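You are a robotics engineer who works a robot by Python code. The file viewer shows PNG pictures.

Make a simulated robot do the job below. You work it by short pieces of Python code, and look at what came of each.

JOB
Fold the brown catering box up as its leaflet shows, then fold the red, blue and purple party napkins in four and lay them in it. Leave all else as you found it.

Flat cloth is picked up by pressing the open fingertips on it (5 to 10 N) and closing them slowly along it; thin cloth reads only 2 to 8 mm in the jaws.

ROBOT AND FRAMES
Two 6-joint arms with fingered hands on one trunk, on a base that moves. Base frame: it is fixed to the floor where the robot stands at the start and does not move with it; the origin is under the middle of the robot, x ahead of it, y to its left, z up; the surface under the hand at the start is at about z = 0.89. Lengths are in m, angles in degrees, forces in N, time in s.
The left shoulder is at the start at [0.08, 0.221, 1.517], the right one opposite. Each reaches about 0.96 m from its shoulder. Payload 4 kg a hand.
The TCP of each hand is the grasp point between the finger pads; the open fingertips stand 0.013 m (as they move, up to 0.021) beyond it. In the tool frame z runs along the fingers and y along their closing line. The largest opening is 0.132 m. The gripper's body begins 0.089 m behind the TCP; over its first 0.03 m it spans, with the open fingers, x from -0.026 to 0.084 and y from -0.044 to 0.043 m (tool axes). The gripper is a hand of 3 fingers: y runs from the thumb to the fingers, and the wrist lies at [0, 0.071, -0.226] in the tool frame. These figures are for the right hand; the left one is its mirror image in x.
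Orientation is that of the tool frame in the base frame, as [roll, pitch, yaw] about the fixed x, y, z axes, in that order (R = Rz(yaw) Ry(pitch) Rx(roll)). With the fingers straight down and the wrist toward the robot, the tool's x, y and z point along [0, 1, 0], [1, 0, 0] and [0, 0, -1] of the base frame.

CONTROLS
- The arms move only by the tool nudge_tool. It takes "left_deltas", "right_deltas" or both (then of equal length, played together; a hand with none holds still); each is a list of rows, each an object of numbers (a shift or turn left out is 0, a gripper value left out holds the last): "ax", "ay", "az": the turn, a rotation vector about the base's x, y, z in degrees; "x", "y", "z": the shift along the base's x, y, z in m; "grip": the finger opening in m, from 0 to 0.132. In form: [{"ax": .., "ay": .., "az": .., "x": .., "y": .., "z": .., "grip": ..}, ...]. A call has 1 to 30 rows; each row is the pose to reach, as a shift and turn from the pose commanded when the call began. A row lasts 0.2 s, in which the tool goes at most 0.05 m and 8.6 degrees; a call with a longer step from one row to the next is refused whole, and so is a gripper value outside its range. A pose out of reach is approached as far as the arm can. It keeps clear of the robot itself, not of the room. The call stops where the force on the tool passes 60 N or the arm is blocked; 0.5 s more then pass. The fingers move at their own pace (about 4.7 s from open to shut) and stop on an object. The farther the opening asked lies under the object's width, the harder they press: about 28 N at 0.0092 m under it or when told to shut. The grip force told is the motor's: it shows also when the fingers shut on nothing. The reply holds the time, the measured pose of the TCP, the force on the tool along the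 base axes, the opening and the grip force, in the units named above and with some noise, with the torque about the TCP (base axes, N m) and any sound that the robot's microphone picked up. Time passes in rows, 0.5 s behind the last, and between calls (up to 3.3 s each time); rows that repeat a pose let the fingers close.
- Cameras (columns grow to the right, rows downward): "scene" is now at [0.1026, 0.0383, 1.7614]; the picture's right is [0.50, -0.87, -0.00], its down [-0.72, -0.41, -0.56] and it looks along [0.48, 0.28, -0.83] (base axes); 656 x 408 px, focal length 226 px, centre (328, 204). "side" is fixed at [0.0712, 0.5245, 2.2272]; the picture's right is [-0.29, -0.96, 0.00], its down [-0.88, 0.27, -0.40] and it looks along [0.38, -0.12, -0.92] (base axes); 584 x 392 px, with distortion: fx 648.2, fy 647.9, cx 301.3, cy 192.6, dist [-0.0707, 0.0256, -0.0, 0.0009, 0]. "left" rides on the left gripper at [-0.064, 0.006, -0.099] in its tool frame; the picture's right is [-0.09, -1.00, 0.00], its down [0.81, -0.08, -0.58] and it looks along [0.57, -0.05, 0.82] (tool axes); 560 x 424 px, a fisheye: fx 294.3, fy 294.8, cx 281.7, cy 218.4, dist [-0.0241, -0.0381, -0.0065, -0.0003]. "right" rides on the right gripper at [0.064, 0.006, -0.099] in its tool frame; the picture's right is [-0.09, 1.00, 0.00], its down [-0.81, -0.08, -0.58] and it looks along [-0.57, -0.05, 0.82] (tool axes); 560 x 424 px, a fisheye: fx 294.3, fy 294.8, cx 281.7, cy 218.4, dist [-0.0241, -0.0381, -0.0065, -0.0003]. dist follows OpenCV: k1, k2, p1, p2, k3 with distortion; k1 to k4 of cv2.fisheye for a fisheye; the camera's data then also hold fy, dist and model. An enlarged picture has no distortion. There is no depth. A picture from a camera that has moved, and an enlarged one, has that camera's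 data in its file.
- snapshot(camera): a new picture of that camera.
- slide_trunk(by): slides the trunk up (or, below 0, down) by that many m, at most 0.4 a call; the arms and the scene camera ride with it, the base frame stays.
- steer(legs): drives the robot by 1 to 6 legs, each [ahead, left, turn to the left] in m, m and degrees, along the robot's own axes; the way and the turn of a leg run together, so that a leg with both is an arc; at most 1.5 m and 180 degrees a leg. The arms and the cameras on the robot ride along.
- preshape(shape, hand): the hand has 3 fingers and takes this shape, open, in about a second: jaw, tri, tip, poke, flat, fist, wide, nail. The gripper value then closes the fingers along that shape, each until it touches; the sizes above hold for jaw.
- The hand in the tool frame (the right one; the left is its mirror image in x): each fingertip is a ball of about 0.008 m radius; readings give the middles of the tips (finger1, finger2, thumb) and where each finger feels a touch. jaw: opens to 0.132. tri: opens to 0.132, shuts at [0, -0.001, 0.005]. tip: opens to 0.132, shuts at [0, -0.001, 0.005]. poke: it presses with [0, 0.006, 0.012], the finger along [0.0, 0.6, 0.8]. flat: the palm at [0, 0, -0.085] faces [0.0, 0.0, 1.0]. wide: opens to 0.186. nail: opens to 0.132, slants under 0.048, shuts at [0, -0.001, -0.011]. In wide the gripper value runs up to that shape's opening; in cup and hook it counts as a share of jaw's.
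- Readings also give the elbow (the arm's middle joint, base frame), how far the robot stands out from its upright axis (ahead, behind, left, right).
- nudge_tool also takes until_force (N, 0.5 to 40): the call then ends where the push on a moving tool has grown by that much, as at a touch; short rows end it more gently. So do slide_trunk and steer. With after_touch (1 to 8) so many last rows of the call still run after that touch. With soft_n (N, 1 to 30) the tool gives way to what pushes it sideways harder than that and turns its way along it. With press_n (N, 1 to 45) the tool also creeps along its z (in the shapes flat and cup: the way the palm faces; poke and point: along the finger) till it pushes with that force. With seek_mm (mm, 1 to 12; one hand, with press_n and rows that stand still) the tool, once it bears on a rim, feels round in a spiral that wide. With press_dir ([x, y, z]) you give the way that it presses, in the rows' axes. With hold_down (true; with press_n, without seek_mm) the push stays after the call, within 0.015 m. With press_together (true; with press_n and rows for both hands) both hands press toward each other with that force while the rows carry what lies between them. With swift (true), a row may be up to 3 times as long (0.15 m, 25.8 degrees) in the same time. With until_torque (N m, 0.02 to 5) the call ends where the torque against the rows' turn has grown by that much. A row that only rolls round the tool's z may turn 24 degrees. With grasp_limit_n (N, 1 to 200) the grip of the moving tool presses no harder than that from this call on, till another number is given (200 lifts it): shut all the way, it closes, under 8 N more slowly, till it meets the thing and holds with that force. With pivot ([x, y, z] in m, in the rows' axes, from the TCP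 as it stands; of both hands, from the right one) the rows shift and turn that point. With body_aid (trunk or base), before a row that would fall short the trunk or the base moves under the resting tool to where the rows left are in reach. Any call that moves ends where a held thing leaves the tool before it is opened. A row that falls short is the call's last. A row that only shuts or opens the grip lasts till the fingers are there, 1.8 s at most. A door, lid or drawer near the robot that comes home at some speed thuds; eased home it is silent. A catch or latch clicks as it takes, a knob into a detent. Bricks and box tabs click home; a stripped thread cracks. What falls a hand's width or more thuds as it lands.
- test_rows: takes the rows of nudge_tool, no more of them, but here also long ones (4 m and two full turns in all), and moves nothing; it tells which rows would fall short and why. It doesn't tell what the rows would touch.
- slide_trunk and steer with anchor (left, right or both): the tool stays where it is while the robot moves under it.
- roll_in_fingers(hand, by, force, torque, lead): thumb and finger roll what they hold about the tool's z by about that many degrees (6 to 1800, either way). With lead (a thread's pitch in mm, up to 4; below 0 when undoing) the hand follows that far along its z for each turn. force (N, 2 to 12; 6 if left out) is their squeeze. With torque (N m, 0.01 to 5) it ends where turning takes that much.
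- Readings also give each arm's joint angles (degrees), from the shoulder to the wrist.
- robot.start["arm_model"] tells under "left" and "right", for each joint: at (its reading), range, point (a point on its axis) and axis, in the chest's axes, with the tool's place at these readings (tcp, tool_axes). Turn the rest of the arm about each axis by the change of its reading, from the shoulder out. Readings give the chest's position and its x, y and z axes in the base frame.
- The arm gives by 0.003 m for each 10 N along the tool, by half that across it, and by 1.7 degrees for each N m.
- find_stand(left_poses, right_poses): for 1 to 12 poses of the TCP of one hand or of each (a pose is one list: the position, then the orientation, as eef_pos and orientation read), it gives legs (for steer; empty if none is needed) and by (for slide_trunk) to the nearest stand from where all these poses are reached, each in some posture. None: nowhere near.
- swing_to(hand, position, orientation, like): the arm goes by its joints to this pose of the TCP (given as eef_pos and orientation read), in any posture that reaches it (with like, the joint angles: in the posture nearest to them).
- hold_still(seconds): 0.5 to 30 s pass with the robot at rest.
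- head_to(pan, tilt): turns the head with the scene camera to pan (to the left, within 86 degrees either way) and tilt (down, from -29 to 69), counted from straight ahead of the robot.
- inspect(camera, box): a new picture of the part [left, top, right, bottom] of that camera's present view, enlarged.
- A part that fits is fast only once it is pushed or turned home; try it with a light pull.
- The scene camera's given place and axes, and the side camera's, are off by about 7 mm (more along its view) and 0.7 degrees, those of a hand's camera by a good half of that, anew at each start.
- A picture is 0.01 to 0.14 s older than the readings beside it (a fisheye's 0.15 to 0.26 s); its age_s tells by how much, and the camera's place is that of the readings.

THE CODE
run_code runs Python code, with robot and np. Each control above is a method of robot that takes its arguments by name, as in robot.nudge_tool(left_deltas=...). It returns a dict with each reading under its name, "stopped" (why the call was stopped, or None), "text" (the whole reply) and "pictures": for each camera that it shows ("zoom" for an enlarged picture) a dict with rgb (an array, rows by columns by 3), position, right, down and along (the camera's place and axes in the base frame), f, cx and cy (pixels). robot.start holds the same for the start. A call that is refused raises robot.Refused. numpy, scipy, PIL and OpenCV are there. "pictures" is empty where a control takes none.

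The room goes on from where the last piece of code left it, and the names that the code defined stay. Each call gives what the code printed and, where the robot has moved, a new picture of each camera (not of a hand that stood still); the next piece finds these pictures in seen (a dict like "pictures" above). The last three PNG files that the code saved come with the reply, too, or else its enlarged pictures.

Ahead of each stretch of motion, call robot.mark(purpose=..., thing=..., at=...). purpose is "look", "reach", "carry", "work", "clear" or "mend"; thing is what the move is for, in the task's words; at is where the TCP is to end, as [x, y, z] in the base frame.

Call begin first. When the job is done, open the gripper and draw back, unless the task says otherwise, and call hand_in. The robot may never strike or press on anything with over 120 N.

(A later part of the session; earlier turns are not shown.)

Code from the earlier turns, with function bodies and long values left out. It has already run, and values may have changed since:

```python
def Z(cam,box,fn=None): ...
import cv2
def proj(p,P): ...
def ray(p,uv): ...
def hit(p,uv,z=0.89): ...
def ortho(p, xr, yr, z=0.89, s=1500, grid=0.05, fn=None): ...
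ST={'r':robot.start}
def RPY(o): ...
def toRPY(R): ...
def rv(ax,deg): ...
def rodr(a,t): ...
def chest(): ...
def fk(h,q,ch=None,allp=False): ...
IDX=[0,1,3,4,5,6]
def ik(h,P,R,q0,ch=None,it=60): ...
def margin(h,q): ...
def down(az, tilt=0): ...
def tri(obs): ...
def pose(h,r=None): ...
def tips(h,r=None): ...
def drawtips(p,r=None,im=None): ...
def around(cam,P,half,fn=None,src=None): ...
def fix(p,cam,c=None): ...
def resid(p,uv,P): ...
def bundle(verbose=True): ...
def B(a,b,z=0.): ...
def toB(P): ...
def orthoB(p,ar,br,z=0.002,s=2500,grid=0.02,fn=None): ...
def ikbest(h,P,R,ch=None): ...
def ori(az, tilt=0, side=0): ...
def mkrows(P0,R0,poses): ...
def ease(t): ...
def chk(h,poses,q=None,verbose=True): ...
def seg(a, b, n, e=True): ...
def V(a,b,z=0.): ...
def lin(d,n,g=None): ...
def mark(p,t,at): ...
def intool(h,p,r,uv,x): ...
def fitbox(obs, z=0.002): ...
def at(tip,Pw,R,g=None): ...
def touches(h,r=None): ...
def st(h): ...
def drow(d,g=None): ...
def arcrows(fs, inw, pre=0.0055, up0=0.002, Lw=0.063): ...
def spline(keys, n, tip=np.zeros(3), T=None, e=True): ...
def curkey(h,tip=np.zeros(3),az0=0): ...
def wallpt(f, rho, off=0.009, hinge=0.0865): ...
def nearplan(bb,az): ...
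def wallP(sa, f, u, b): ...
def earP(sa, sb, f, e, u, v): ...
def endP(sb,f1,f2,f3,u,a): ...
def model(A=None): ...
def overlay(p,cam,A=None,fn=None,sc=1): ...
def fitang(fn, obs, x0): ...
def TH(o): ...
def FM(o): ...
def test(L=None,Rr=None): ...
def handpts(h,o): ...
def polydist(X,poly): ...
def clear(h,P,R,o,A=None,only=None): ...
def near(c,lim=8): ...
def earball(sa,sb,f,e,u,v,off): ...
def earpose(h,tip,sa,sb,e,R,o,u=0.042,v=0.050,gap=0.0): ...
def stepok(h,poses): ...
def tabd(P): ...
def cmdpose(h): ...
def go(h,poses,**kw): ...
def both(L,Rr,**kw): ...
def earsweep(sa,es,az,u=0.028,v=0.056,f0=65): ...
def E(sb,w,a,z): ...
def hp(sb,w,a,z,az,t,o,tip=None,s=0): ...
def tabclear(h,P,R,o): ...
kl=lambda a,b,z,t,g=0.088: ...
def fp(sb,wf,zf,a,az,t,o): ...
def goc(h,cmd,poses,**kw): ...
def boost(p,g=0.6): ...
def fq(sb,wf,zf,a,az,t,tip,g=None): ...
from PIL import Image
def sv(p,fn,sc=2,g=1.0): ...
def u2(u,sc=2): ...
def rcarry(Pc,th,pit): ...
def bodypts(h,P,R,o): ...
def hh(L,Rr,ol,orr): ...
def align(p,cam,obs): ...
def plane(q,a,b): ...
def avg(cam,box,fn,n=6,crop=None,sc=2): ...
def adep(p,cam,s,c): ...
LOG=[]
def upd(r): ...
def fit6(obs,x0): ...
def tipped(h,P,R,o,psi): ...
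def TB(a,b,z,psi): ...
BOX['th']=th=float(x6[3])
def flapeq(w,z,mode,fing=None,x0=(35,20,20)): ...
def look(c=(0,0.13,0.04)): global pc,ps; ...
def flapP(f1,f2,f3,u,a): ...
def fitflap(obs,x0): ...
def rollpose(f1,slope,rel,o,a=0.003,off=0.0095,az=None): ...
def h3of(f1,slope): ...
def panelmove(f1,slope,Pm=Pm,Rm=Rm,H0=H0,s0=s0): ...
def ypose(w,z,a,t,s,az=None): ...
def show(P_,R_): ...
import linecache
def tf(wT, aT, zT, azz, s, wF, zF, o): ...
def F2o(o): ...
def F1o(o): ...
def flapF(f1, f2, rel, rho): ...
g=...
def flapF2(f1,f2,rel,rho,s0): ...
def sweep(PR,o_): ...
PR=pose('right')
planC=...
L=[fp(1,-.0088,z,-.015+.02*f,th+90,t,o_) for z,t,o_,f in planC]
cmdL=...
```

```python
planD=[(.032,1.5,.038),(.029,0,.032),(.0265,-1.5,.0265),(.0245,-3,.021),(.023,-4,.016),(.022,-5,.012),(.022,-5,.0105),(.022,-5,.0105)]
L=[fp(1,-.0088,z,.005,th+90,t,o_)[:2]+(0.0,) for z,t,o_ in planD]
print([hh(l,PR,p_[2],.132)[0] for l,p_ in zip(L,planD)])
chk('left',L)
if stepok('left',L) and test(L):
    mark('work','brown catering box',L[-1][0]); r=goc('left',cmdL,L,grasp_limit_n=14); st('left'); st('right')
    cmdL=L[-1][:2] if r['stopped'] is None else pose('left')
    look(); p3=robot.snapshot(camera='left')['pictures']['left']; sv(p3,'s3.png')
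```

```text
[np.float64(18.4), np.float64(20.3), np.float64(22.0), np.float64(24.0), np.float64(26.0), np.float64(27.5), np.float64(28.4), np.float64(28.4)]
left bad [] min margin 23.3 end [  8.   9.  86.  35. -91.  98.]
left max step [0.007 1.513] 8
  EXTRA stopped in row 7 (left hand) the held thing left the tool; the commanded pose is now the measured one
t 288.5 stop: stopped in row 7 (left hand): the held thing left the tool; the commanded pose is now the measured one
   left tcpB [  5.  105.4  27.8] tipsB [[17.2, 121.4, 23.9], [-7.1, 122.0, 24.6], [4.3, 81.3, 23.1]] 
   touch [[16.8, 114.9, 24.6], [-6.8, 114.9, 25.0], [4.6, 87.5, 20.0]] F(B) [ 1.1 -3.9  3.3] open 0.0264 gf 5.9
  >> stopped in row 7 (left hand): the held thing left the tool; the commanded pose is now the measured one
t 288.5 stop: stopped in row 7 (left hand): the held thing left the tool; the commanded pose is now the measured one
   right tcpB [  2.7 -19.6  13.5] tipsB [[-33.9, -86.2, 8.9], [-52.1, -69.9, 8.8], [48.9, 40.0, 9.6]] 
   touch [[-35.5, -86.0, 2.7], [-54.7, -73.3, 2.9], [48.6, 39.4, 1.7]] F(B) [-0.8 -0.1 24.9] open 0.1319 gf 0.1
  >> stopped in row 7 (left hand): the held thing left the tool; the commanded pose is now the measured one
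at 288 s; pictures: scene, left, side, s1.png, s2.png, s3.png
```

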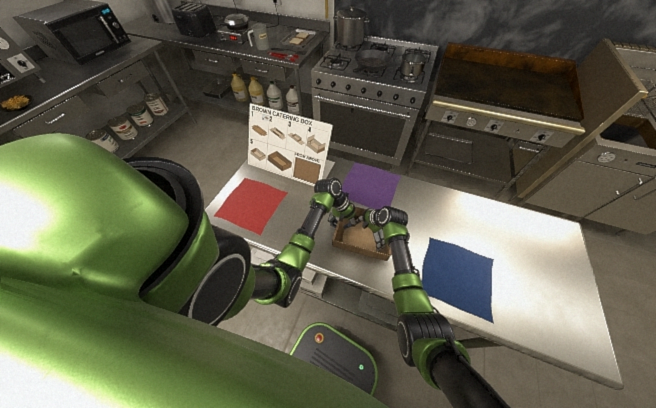

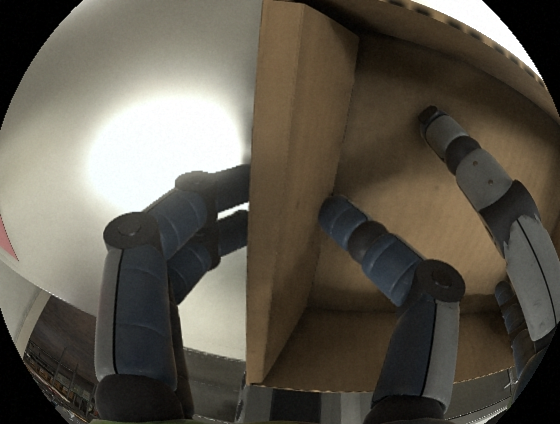

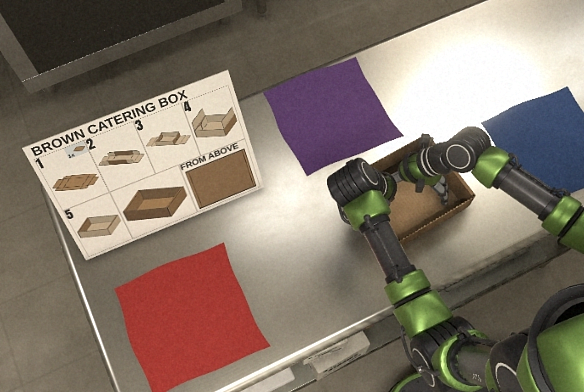

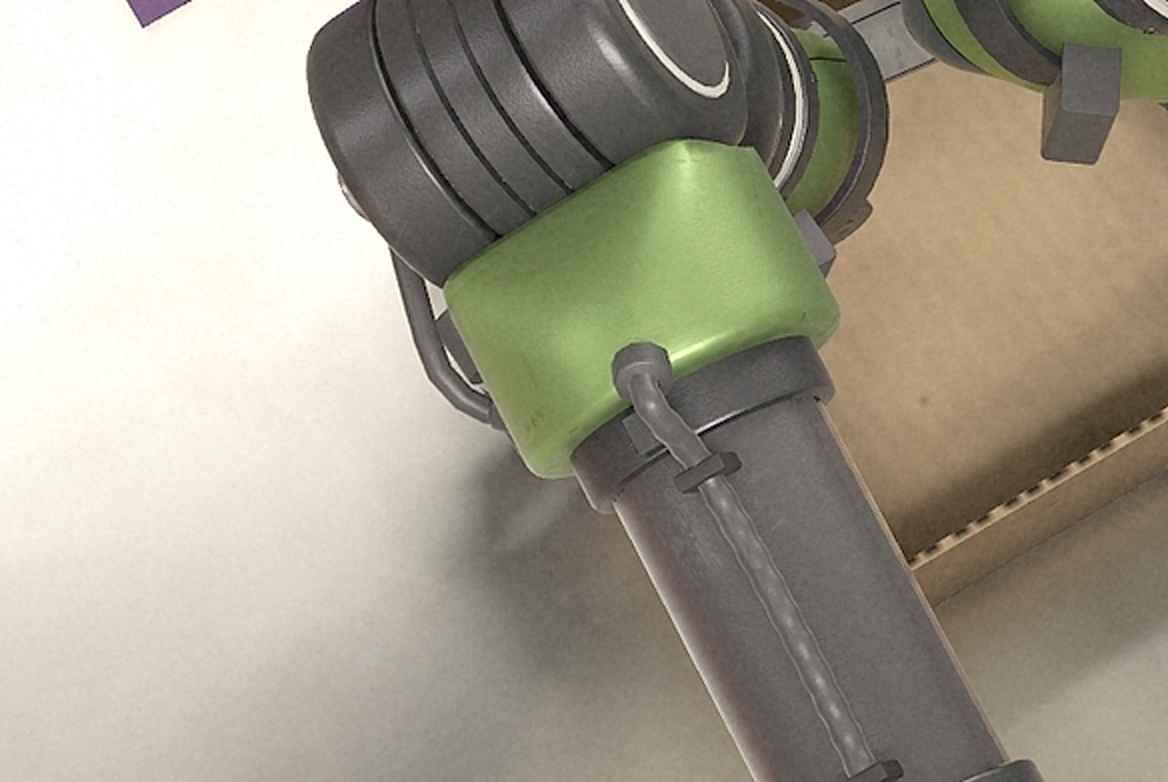

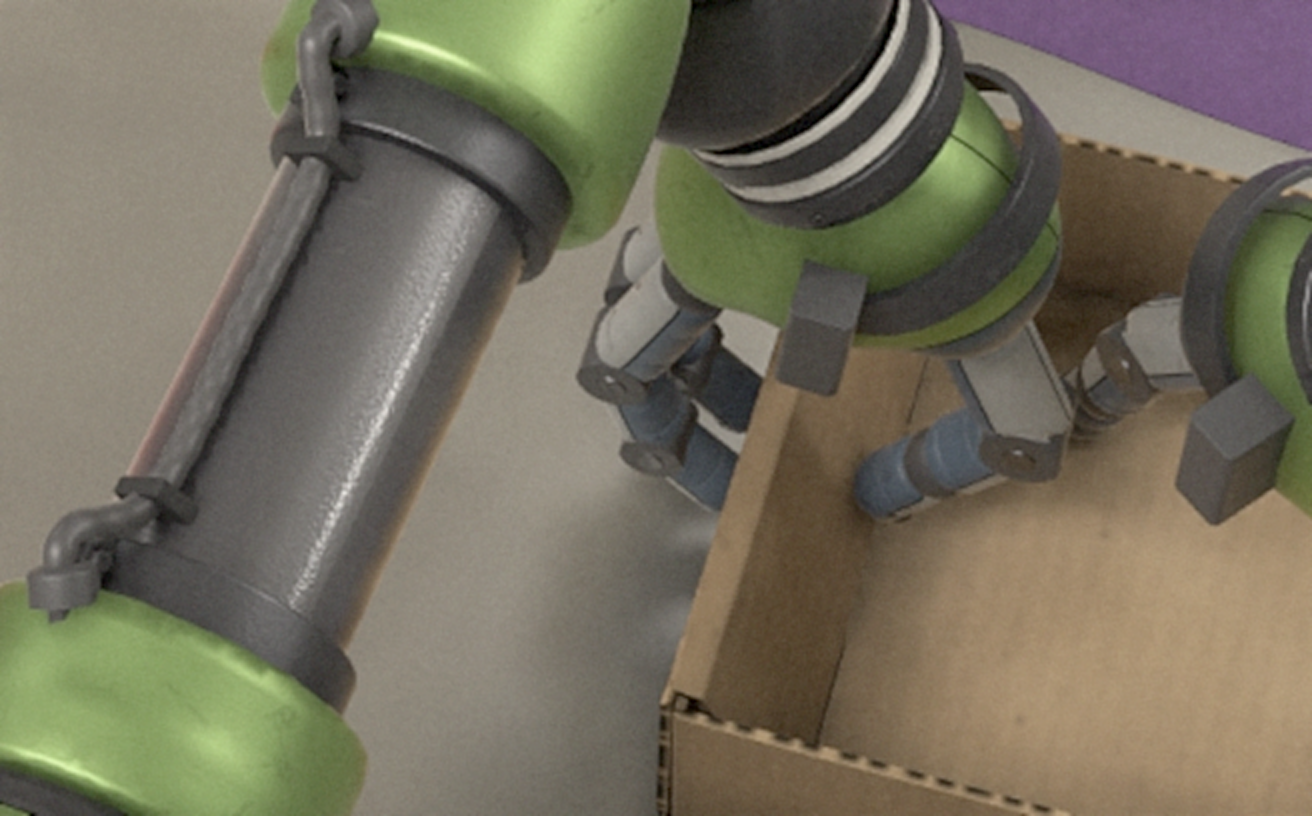

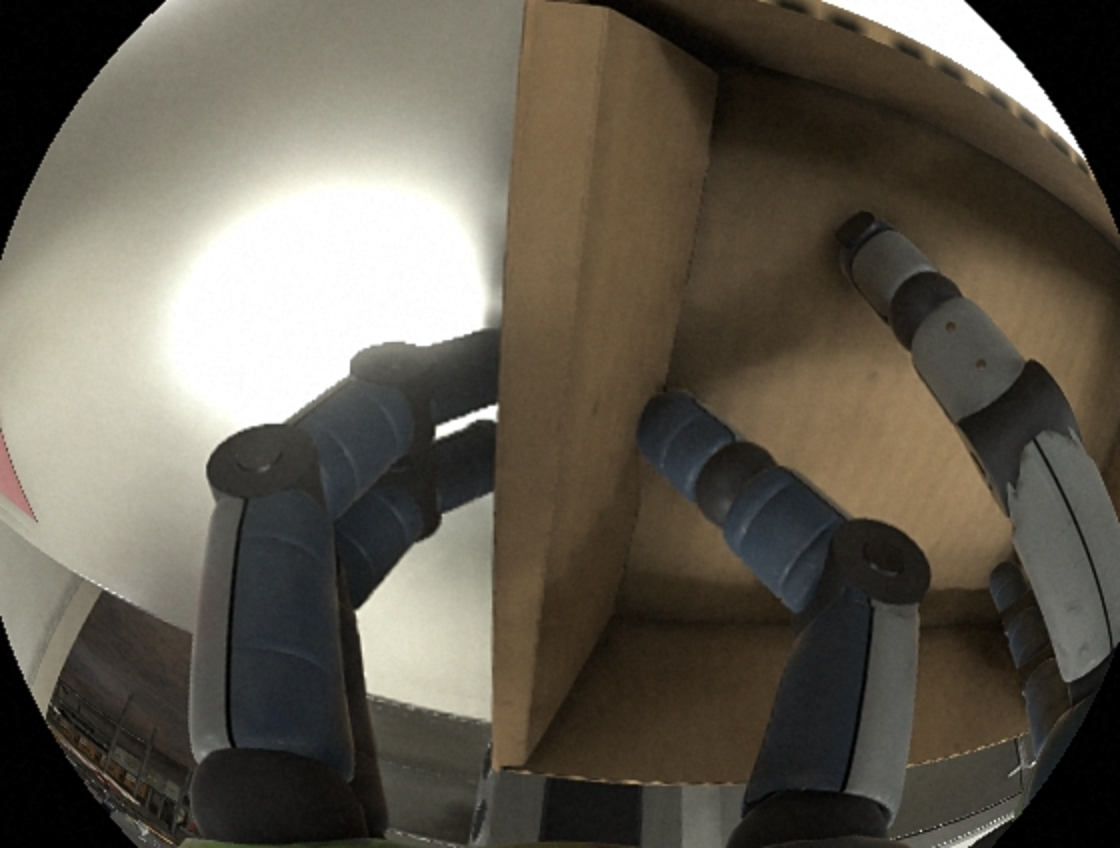

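```python
L=[fp(1,-.0088,.022,.005,th+90,-5,.0105)[:2]+(0.0,)]*5
mark('work','brown catering box',L[-1][0]); r=goc('left',cmdL,L,grasp_limit_n=20); st('left'); st('right')
cmdL=L[-1][:2] if r['stopped'] is None else pose('left')
look(); p3=robot.snapshot(camera='left')['pictures']['left']; sv(p3,'s3.png')
```

```text
t 290.1 stop: None
   left tcpB [  5.1 106.9  26.9] tipsB [[17.2, 122.0, 24.0], [-6.6, 121.8, 24.0], [5.1, 85.4, 22.3]] 
   touch [[15.7, 114.6, 24.6], [-7.1, 114.1, 24.3], [5.7, 90.0, 20.4]] F(B) [ 0.6 -6.1  5.7] open 0.0249 gf 19.1
t 290.1 stop: None
   right tcpB [  2.8 -19.5  13.1] tipsB [[-33.9, -86.1, 8.8], [-52.1, -69.8, 8.6], [48.9, 40.1, 9.0]] 
   touch [[-35.6, -86.5, 2.3], [-56.2, -72.5, 1.4], [48.7, 38.6, 3.0]] F(B) [-0.4  0.7 23.7] open 0.1305 gf 0.1
at 290 s; pictures: scene, side, s1.png, s2.png, s3.png
```

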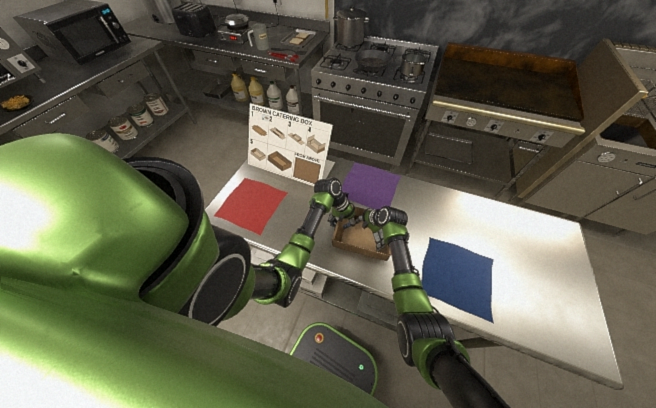

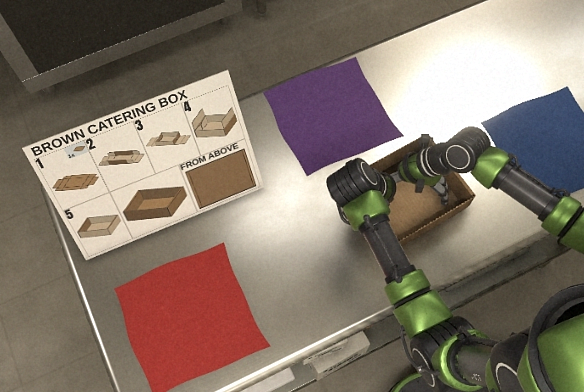

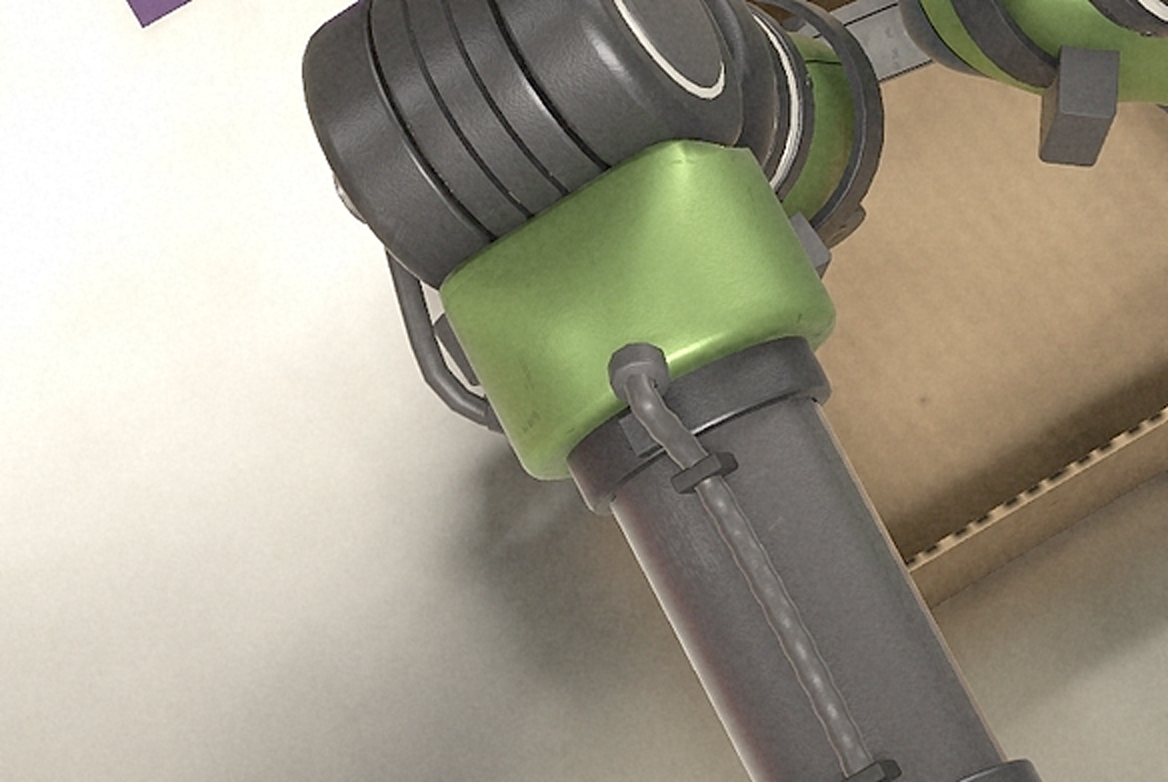

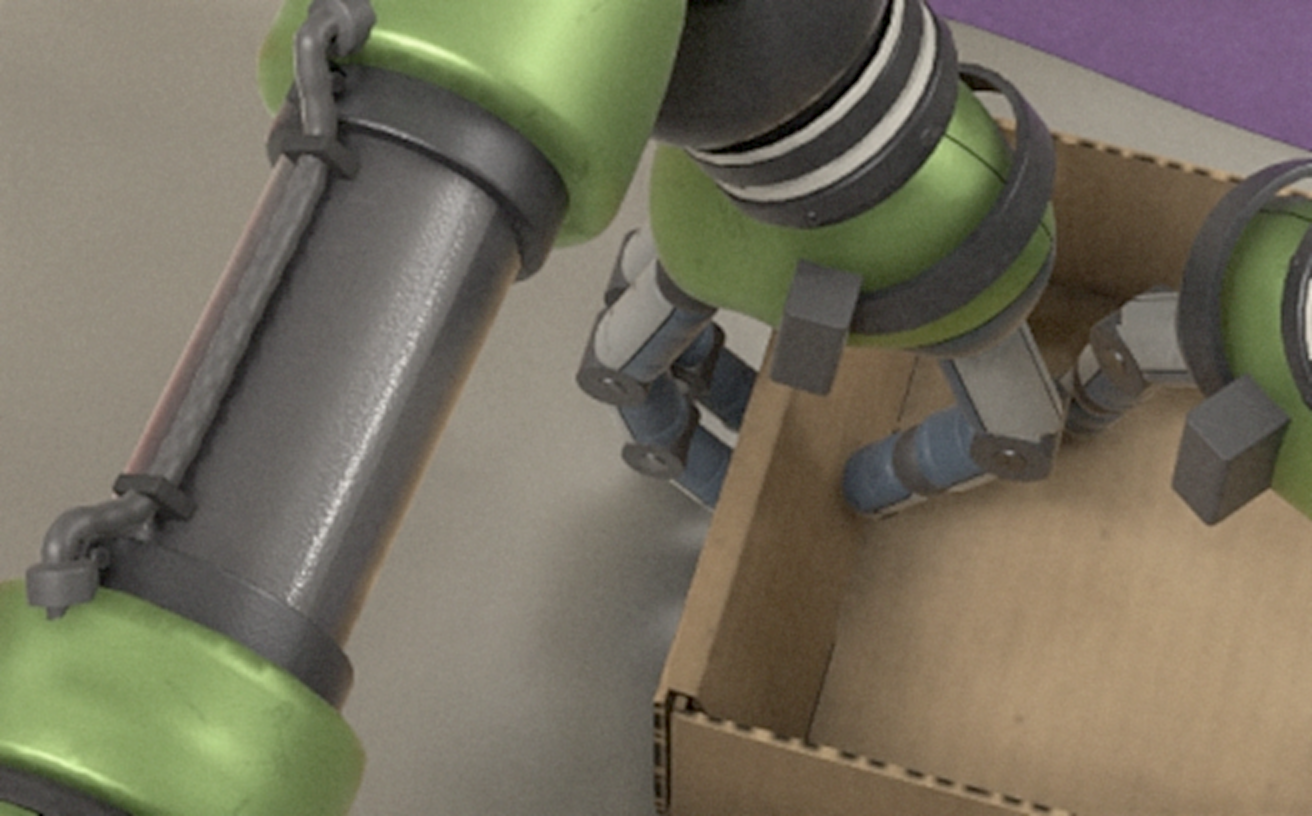

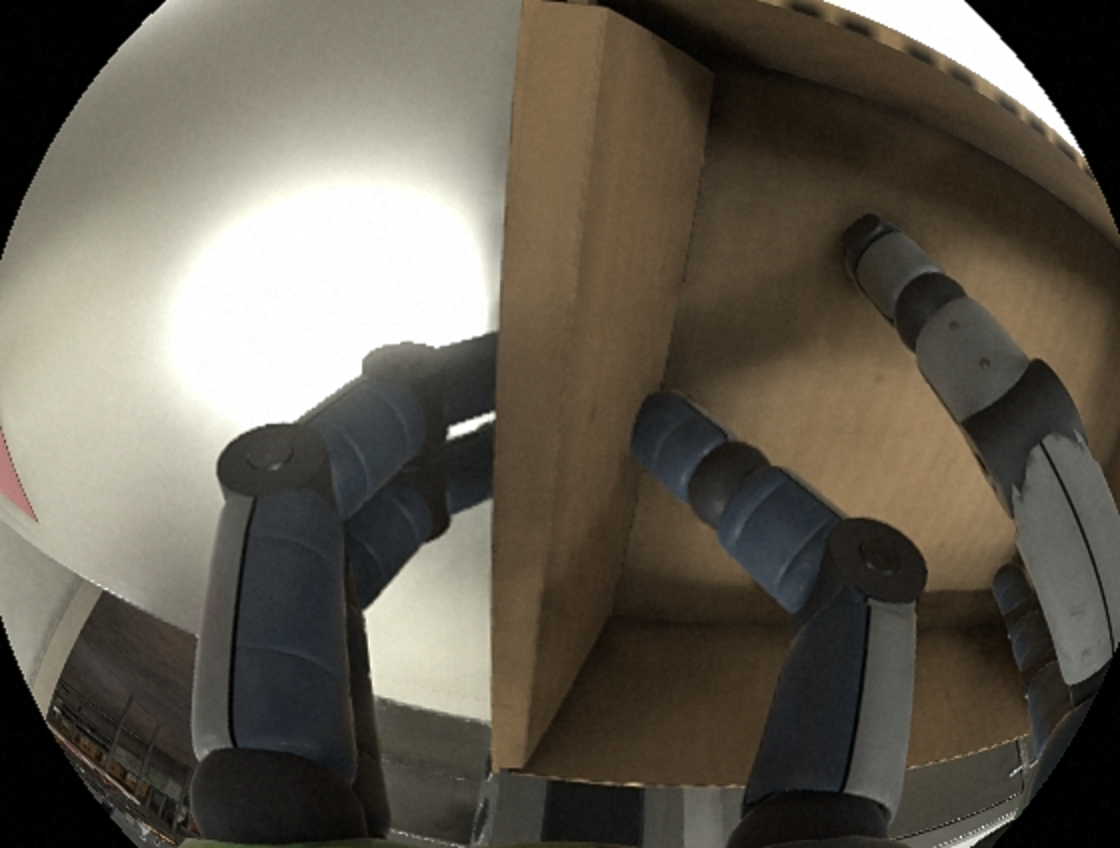

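```python
L=[fp(1,-.0088,.022,.005,th+90,t,.0105)[:2]+(0.0,) for t in (-2.5,0,2.5,4,4,4)]
mark('work','brown catering box',L[-1][0]); r=goc('left',cmdL,L); st('left'); st('right')
cmdL=L[-1][:2] if r['stopped'] is None else pose('left')
look(); p3=robot.snapshot(camera='left')['pictures']['left']; sv(p3,'s3.png')
```

```text
t 291.6 stop: None
   left tcpB [  4.9 109.   26.8] tipsB [[17.3, 121.3, 23.3], [-7.0, 120.8, 23.2], [4.6, 85.8, 25.7]] 
   touch [[16.4, 115.3, 22.2], [-6.5, 116.0, 23.7], [5.6, 90.9, 22.7]] F(B) [ 2.6 -6.9  1.9] open 0.0244 gf 20.2
t 291.6 stop: None
   right tcpB [  2.9 -19.3  13.3] tipsB [[-33.7, -86.0, 8.7], [-51.9, -69.6, 8.6], [49.1, 40.3, 9.4]] 
   touch [[-35.0, -86.3, 3.1], [-53.4, -72.3, 2.2], [48.2, 39.8, 2.2]] F(B) [-1.1  0.8 24.8] open 0.1319 gf 0.1
at 292 s; pictures: scene, left, side, s1.png, s2.png, s3.png
```

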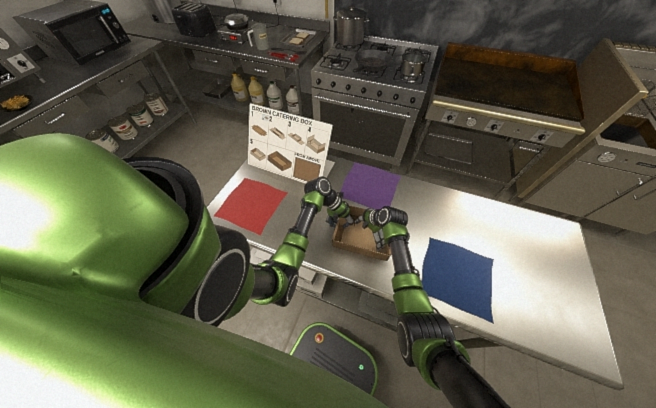

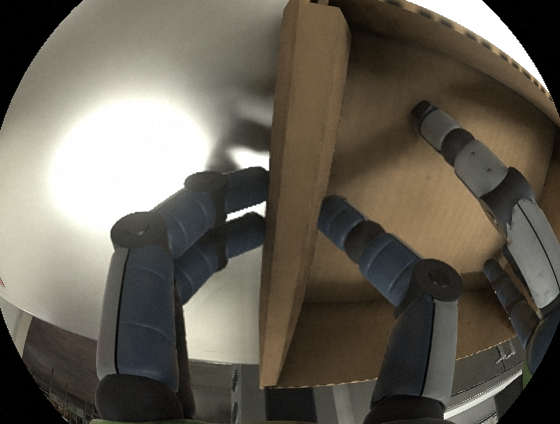

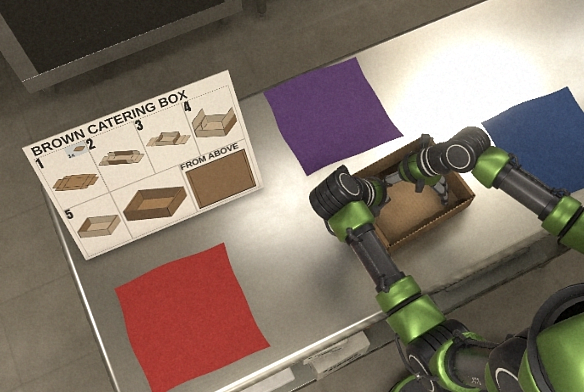

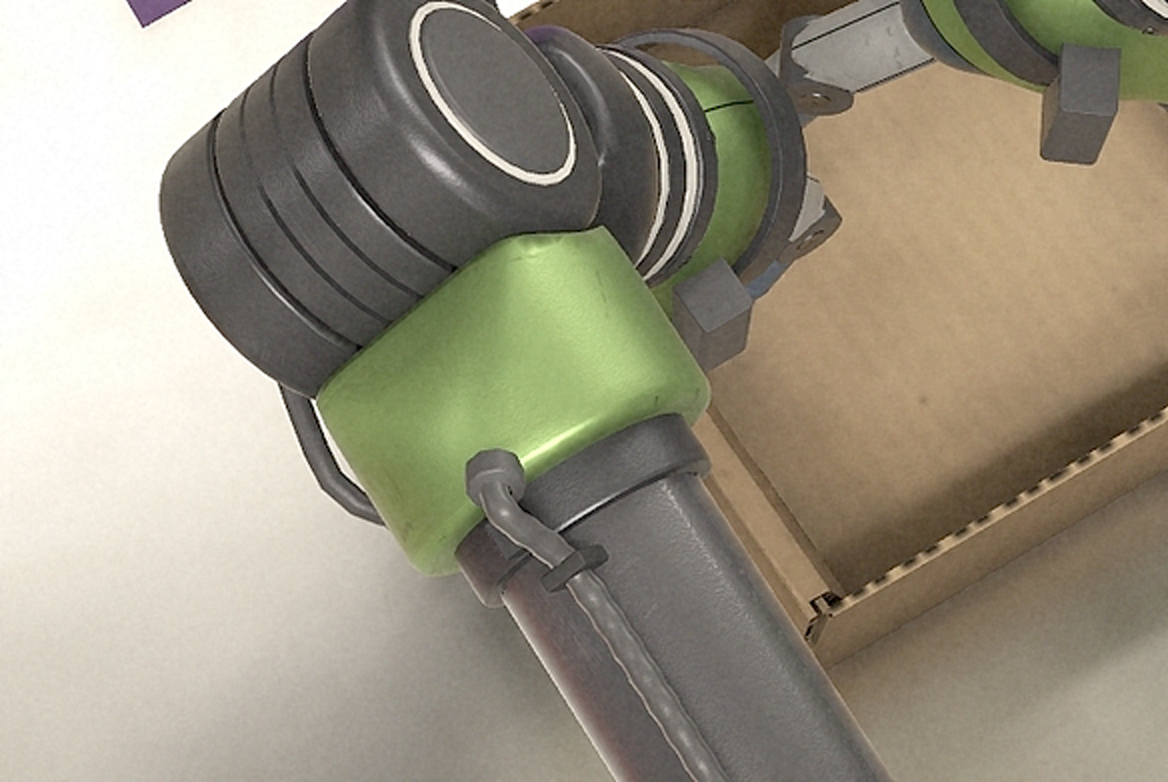

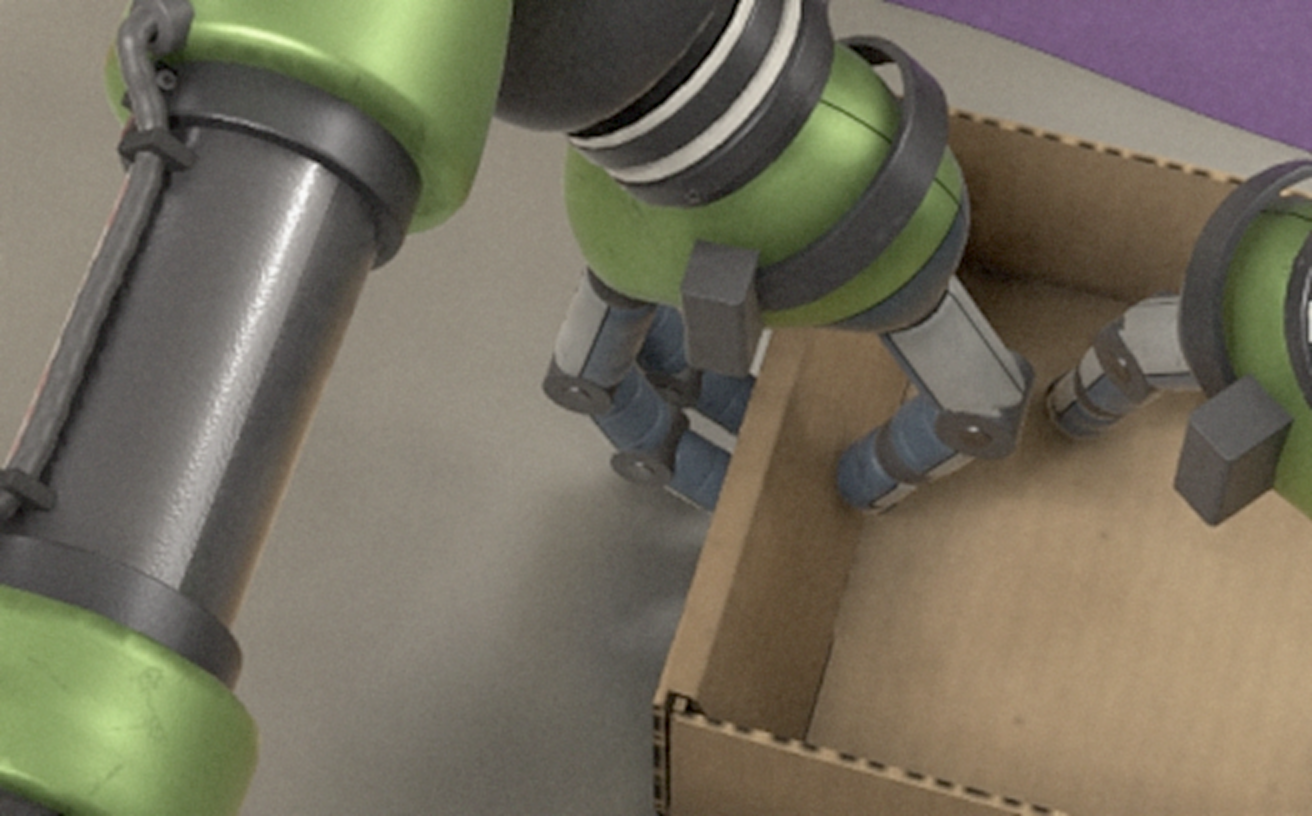

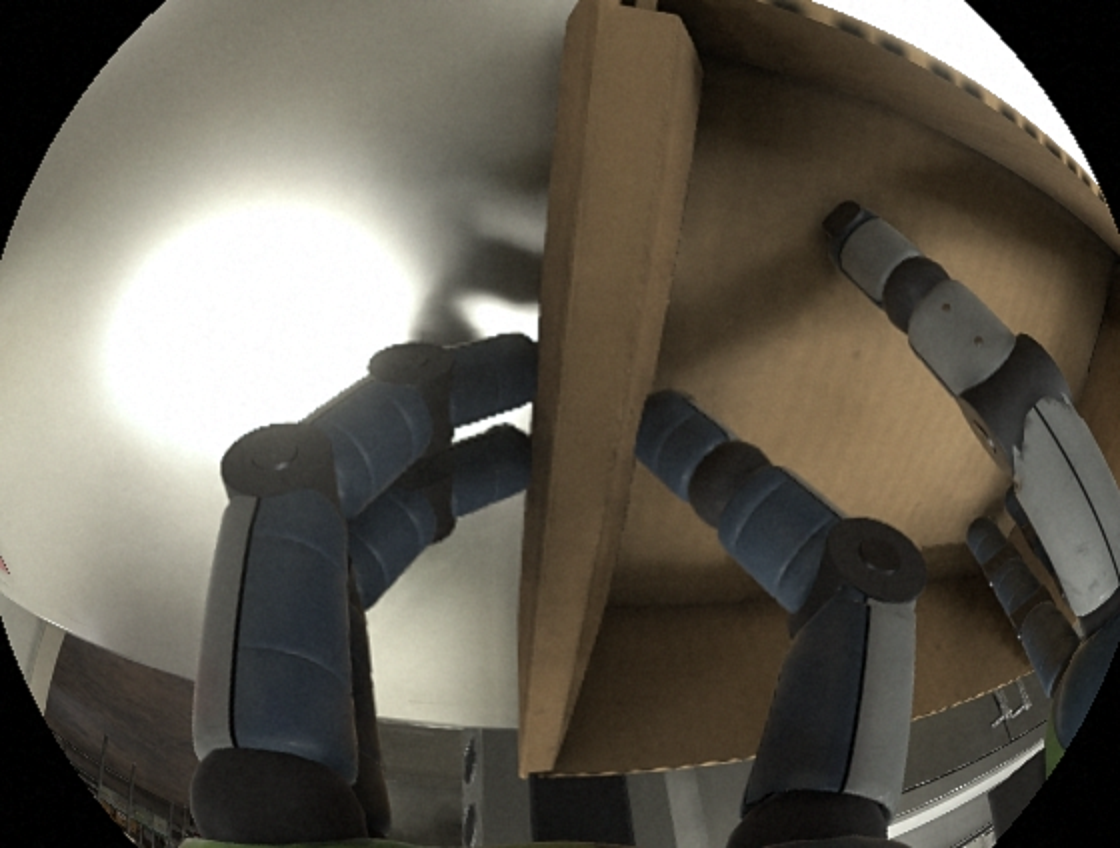

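```python
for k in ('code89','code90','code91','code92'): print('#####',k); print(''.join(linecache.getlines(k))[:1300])
for i,r_ in enumerate(LOG[:32]): print(i,r_['clock'],r_['right_opening'],r_['right_grasp_force'],r_.get('heard'),end=' | ')
p5=around('scene',B(-0.07,0.10,0.035),11,None); Image.fromarray(cv2.resize(boost(p5,0.7),None,fx=2,fy=2,interpolation=cv2.INTER_CUBIC)).save('s2.png')
p4=avg('left',[245,290,335,400],'s1.png',3)
p6=avg('right',[0,240,240,410],'s3.png',3)
```

```text
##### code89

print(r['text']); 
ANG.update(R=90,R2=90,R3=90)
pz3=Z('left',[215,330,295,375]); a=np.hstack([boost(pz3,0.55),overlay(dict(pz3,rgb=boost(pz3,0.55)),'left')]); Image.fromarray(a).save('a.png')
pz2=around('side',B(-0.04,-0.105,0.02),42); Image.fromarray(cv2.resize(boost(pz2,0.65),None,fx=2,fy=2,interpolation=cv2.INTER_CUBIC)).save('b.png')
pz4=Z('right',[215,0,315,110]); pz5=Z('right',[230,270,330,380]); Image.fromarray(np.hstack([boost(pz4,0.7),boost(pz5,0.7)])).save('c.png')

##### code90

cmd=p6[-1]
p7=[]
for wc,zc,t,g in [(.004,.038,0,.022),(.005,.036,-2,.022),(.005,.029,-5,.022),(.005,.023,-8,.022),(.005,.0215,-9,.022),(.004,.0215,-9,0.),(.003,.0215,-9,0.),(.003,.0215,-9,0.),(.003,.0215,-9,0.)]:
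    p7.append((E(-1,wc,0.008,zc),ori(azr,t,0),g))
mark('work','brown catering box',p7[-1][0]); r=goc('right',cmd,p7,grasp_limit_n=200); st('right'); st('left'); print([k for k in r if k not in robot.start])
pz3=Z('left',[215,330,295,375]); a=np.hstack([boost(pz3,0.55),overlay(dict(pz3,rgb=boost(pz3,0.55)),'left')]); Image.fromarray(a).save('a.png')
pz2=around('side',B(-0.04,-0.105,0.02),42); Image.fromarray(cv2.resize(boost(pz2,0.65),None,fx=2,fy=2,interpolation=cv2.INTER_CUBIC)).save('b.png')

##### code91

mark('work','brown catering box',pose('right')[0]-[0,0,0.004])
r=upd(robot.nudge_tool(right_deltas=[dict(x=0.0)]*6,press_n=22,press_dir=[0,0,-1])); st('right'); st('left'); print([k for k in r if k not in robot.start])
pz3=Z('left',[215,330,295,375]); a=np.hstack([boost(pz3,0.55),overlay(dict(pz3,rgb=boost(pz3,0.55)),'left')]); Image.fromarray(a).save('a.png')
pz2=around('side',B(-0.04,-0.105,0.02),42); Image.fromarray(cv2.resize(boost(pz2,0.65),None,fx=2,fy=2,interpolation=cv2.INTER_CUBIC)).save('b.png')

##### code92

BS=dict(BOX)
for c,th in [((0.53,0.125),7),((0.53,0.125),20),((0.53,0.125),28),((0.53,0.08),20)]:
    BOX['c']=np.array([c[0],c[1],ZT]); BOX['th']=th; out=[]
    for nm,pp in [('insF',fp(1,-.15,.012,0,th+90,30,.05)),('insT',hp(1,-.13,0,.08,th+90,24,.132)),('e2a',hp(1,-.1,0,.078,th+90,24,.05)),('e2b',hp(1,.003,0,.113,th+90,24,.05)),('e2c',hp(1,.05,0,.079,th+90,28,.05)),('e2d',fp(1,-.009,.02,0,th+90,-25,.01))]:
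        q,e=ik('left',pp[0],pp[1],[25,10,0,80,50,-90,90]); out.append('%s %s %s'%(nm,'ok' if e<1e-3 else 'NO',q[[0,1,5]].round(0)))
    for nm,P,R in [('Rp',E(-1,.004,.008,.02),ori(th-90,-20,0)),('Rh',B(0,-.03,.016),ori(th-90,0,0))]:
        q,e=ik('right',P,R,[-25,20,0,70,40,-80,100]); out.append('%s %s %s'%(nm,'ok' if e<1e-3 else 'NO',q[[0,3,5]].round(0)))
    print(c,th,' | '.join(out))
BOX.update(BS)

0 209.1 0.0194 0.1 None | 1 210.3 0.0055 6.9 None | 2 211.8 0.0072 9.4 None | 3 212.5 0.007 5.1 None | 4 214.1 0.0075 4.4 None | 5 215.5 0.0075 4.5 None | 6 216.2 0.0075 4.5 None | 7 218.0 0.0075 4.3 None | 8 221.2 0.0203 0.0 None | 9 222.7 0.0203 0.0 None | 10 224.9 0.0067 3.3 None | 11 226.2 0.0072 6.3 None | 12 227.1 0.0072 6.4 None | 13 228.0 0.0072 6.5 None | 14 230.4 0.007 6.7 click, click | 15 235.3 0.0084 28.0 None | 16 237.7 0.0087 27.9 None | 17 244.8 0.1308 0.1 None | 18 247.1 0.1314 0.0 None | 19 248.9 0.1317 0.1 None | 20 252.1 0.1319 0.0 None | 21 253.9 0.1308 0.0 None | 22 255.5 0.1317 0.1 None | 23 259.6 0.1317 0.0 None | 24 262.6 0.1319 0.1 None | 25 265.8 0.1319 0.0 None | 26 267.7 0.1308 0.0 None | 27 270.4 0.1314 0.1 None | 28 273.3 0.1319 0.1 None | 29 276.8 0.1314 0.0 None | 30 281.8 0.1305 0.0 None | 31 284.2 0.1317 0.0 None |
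at 292 s; pictures: s2.png, s1.png, s3.png
```

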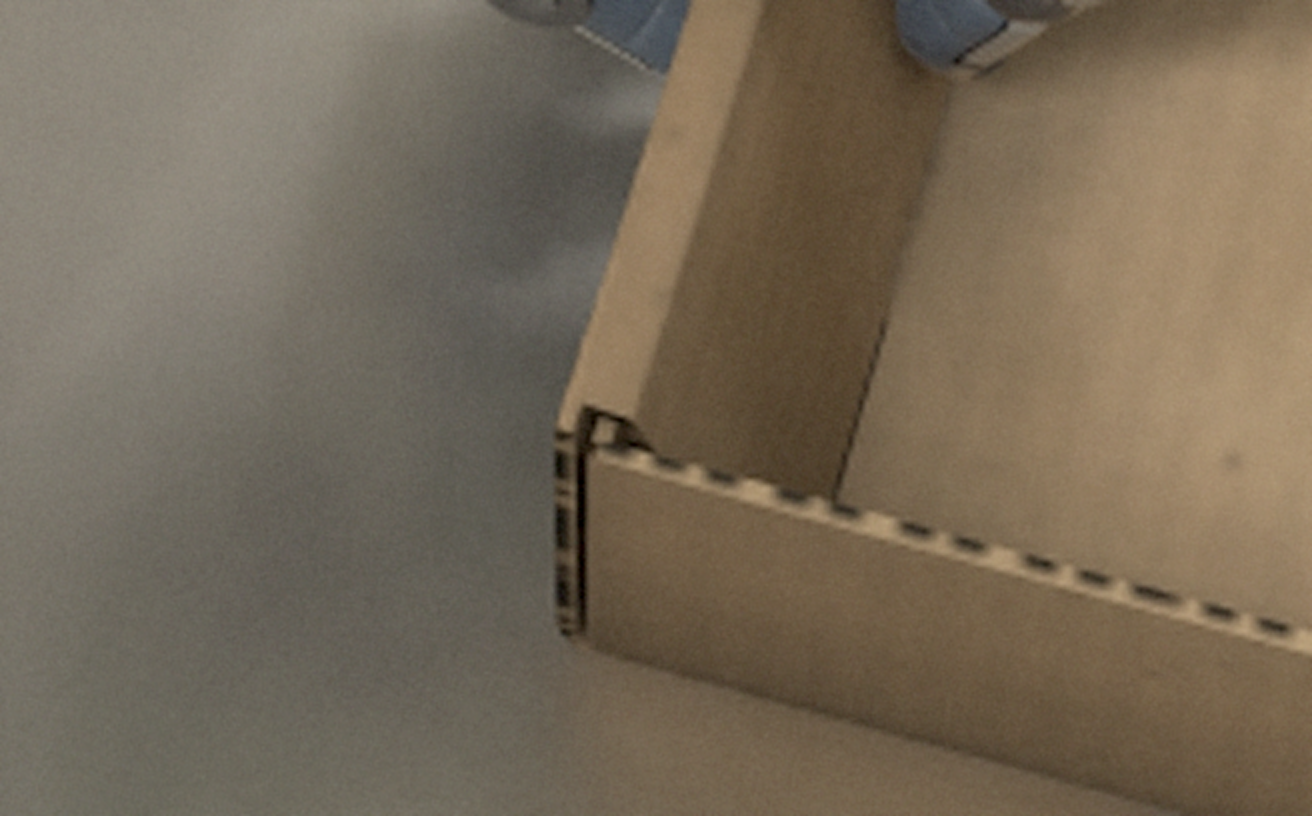

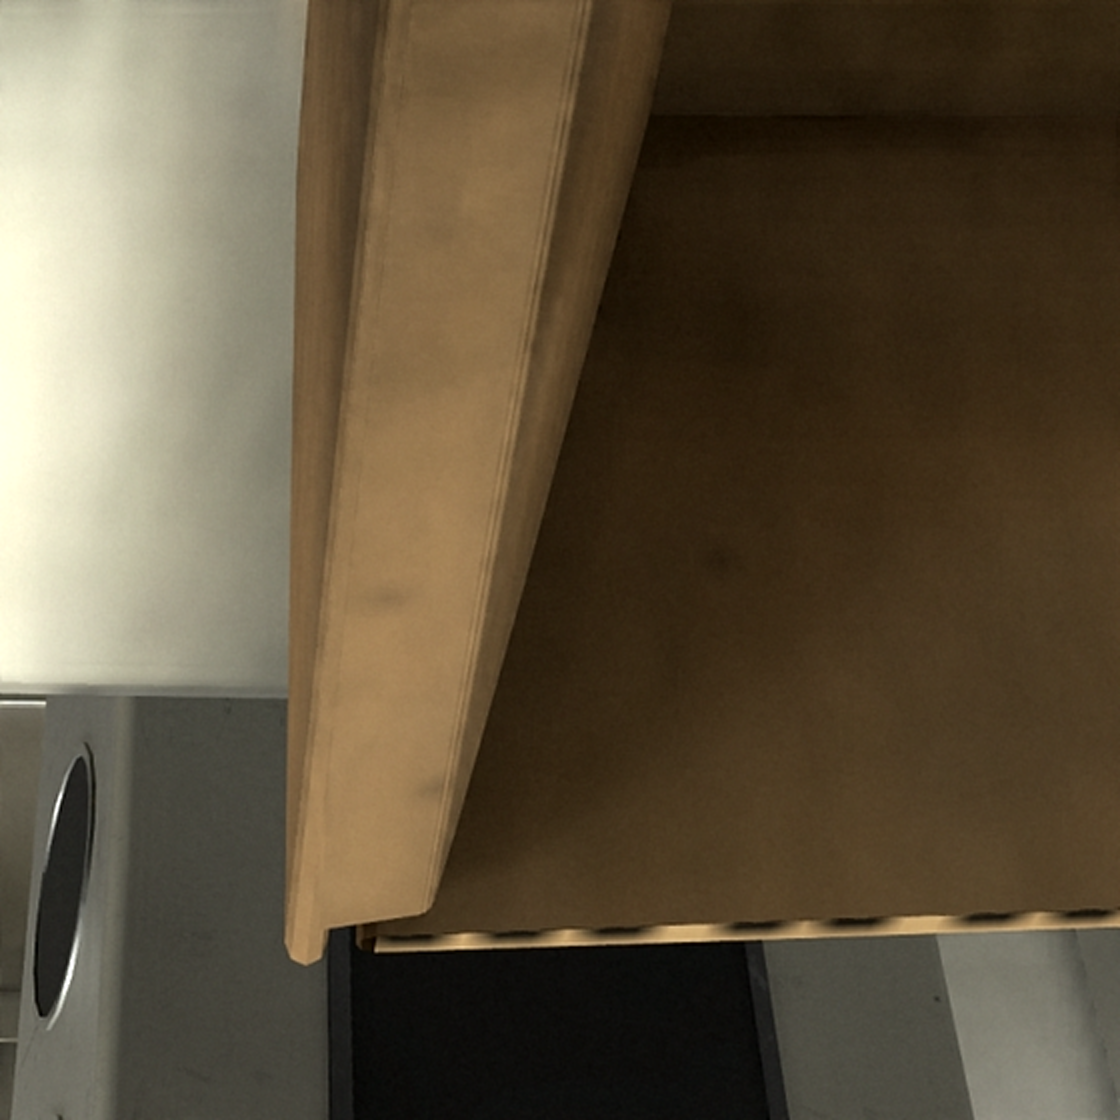

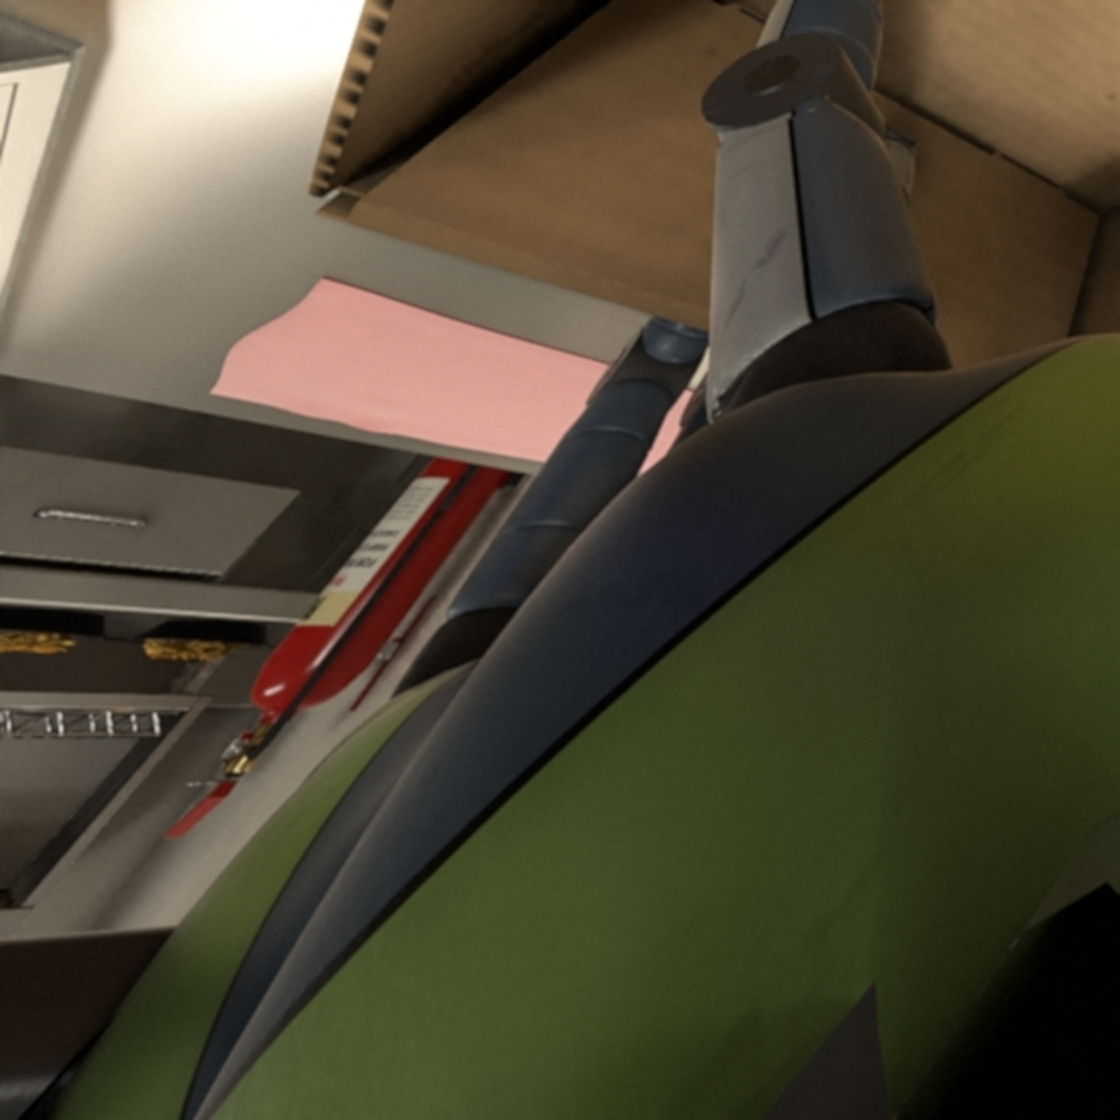

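```python
L=[fp(1,-.0085,.022,.005,th+90,t,.0135)[:2]+(0.0,) for t in (5.5,7,8.5,10,10,10)]
mark('work','brown catering box',L[-1][0]); r=goc('left',cmdL,L,grasp_limit_n=200); st('left'); st('right'); print(r['left_fingertips'])
cmdL=L[-1][:2] if r['stopped'] is None else pose('left')
look(); p3=robot.snapshot(camera='left')['pictures']['left']; sv(p3,'s3.png')
```

```text
t 293.3 stop: None
   left tcpB [  4.9 111.4  26.7] tipsB [[16.7, 119.7, 22.3], [-7.2, 119.8, 22.3], [4.6, 98.9, 28.7]] 
   touch [[15.4, 114.6, 21.5], [-7.1, 115.5, 22.5], [4.9, 105.9, 28.3]] F(B) [ 2.1  2.5 -2.2] open 0.0168 gf 28.3
t 293.3 stop: None
   right tcpB [  3.2 -19.2  13.3] tipsB [[-33.2, -84.7, 8.0], [-51.6, -69.6, 8.7], [49.2, 40.5, 9.3]] 
   touch [[-34.9, -85.6, 3.2], [-53.3, -71.9, 3.0], [49.4, 39.9, 2.8]] F(B) [-1.4 -1.5 25.7] open 0.1314 gf 0.1
[[-0.0117, 0.0089, 0.003], [0.0122, 0.0089, 0.0029], [0.0003, -0.0127, 0.0001]]
at 293 s; pictures: scene, left, side, s1.png, s2.png, s3.png
```

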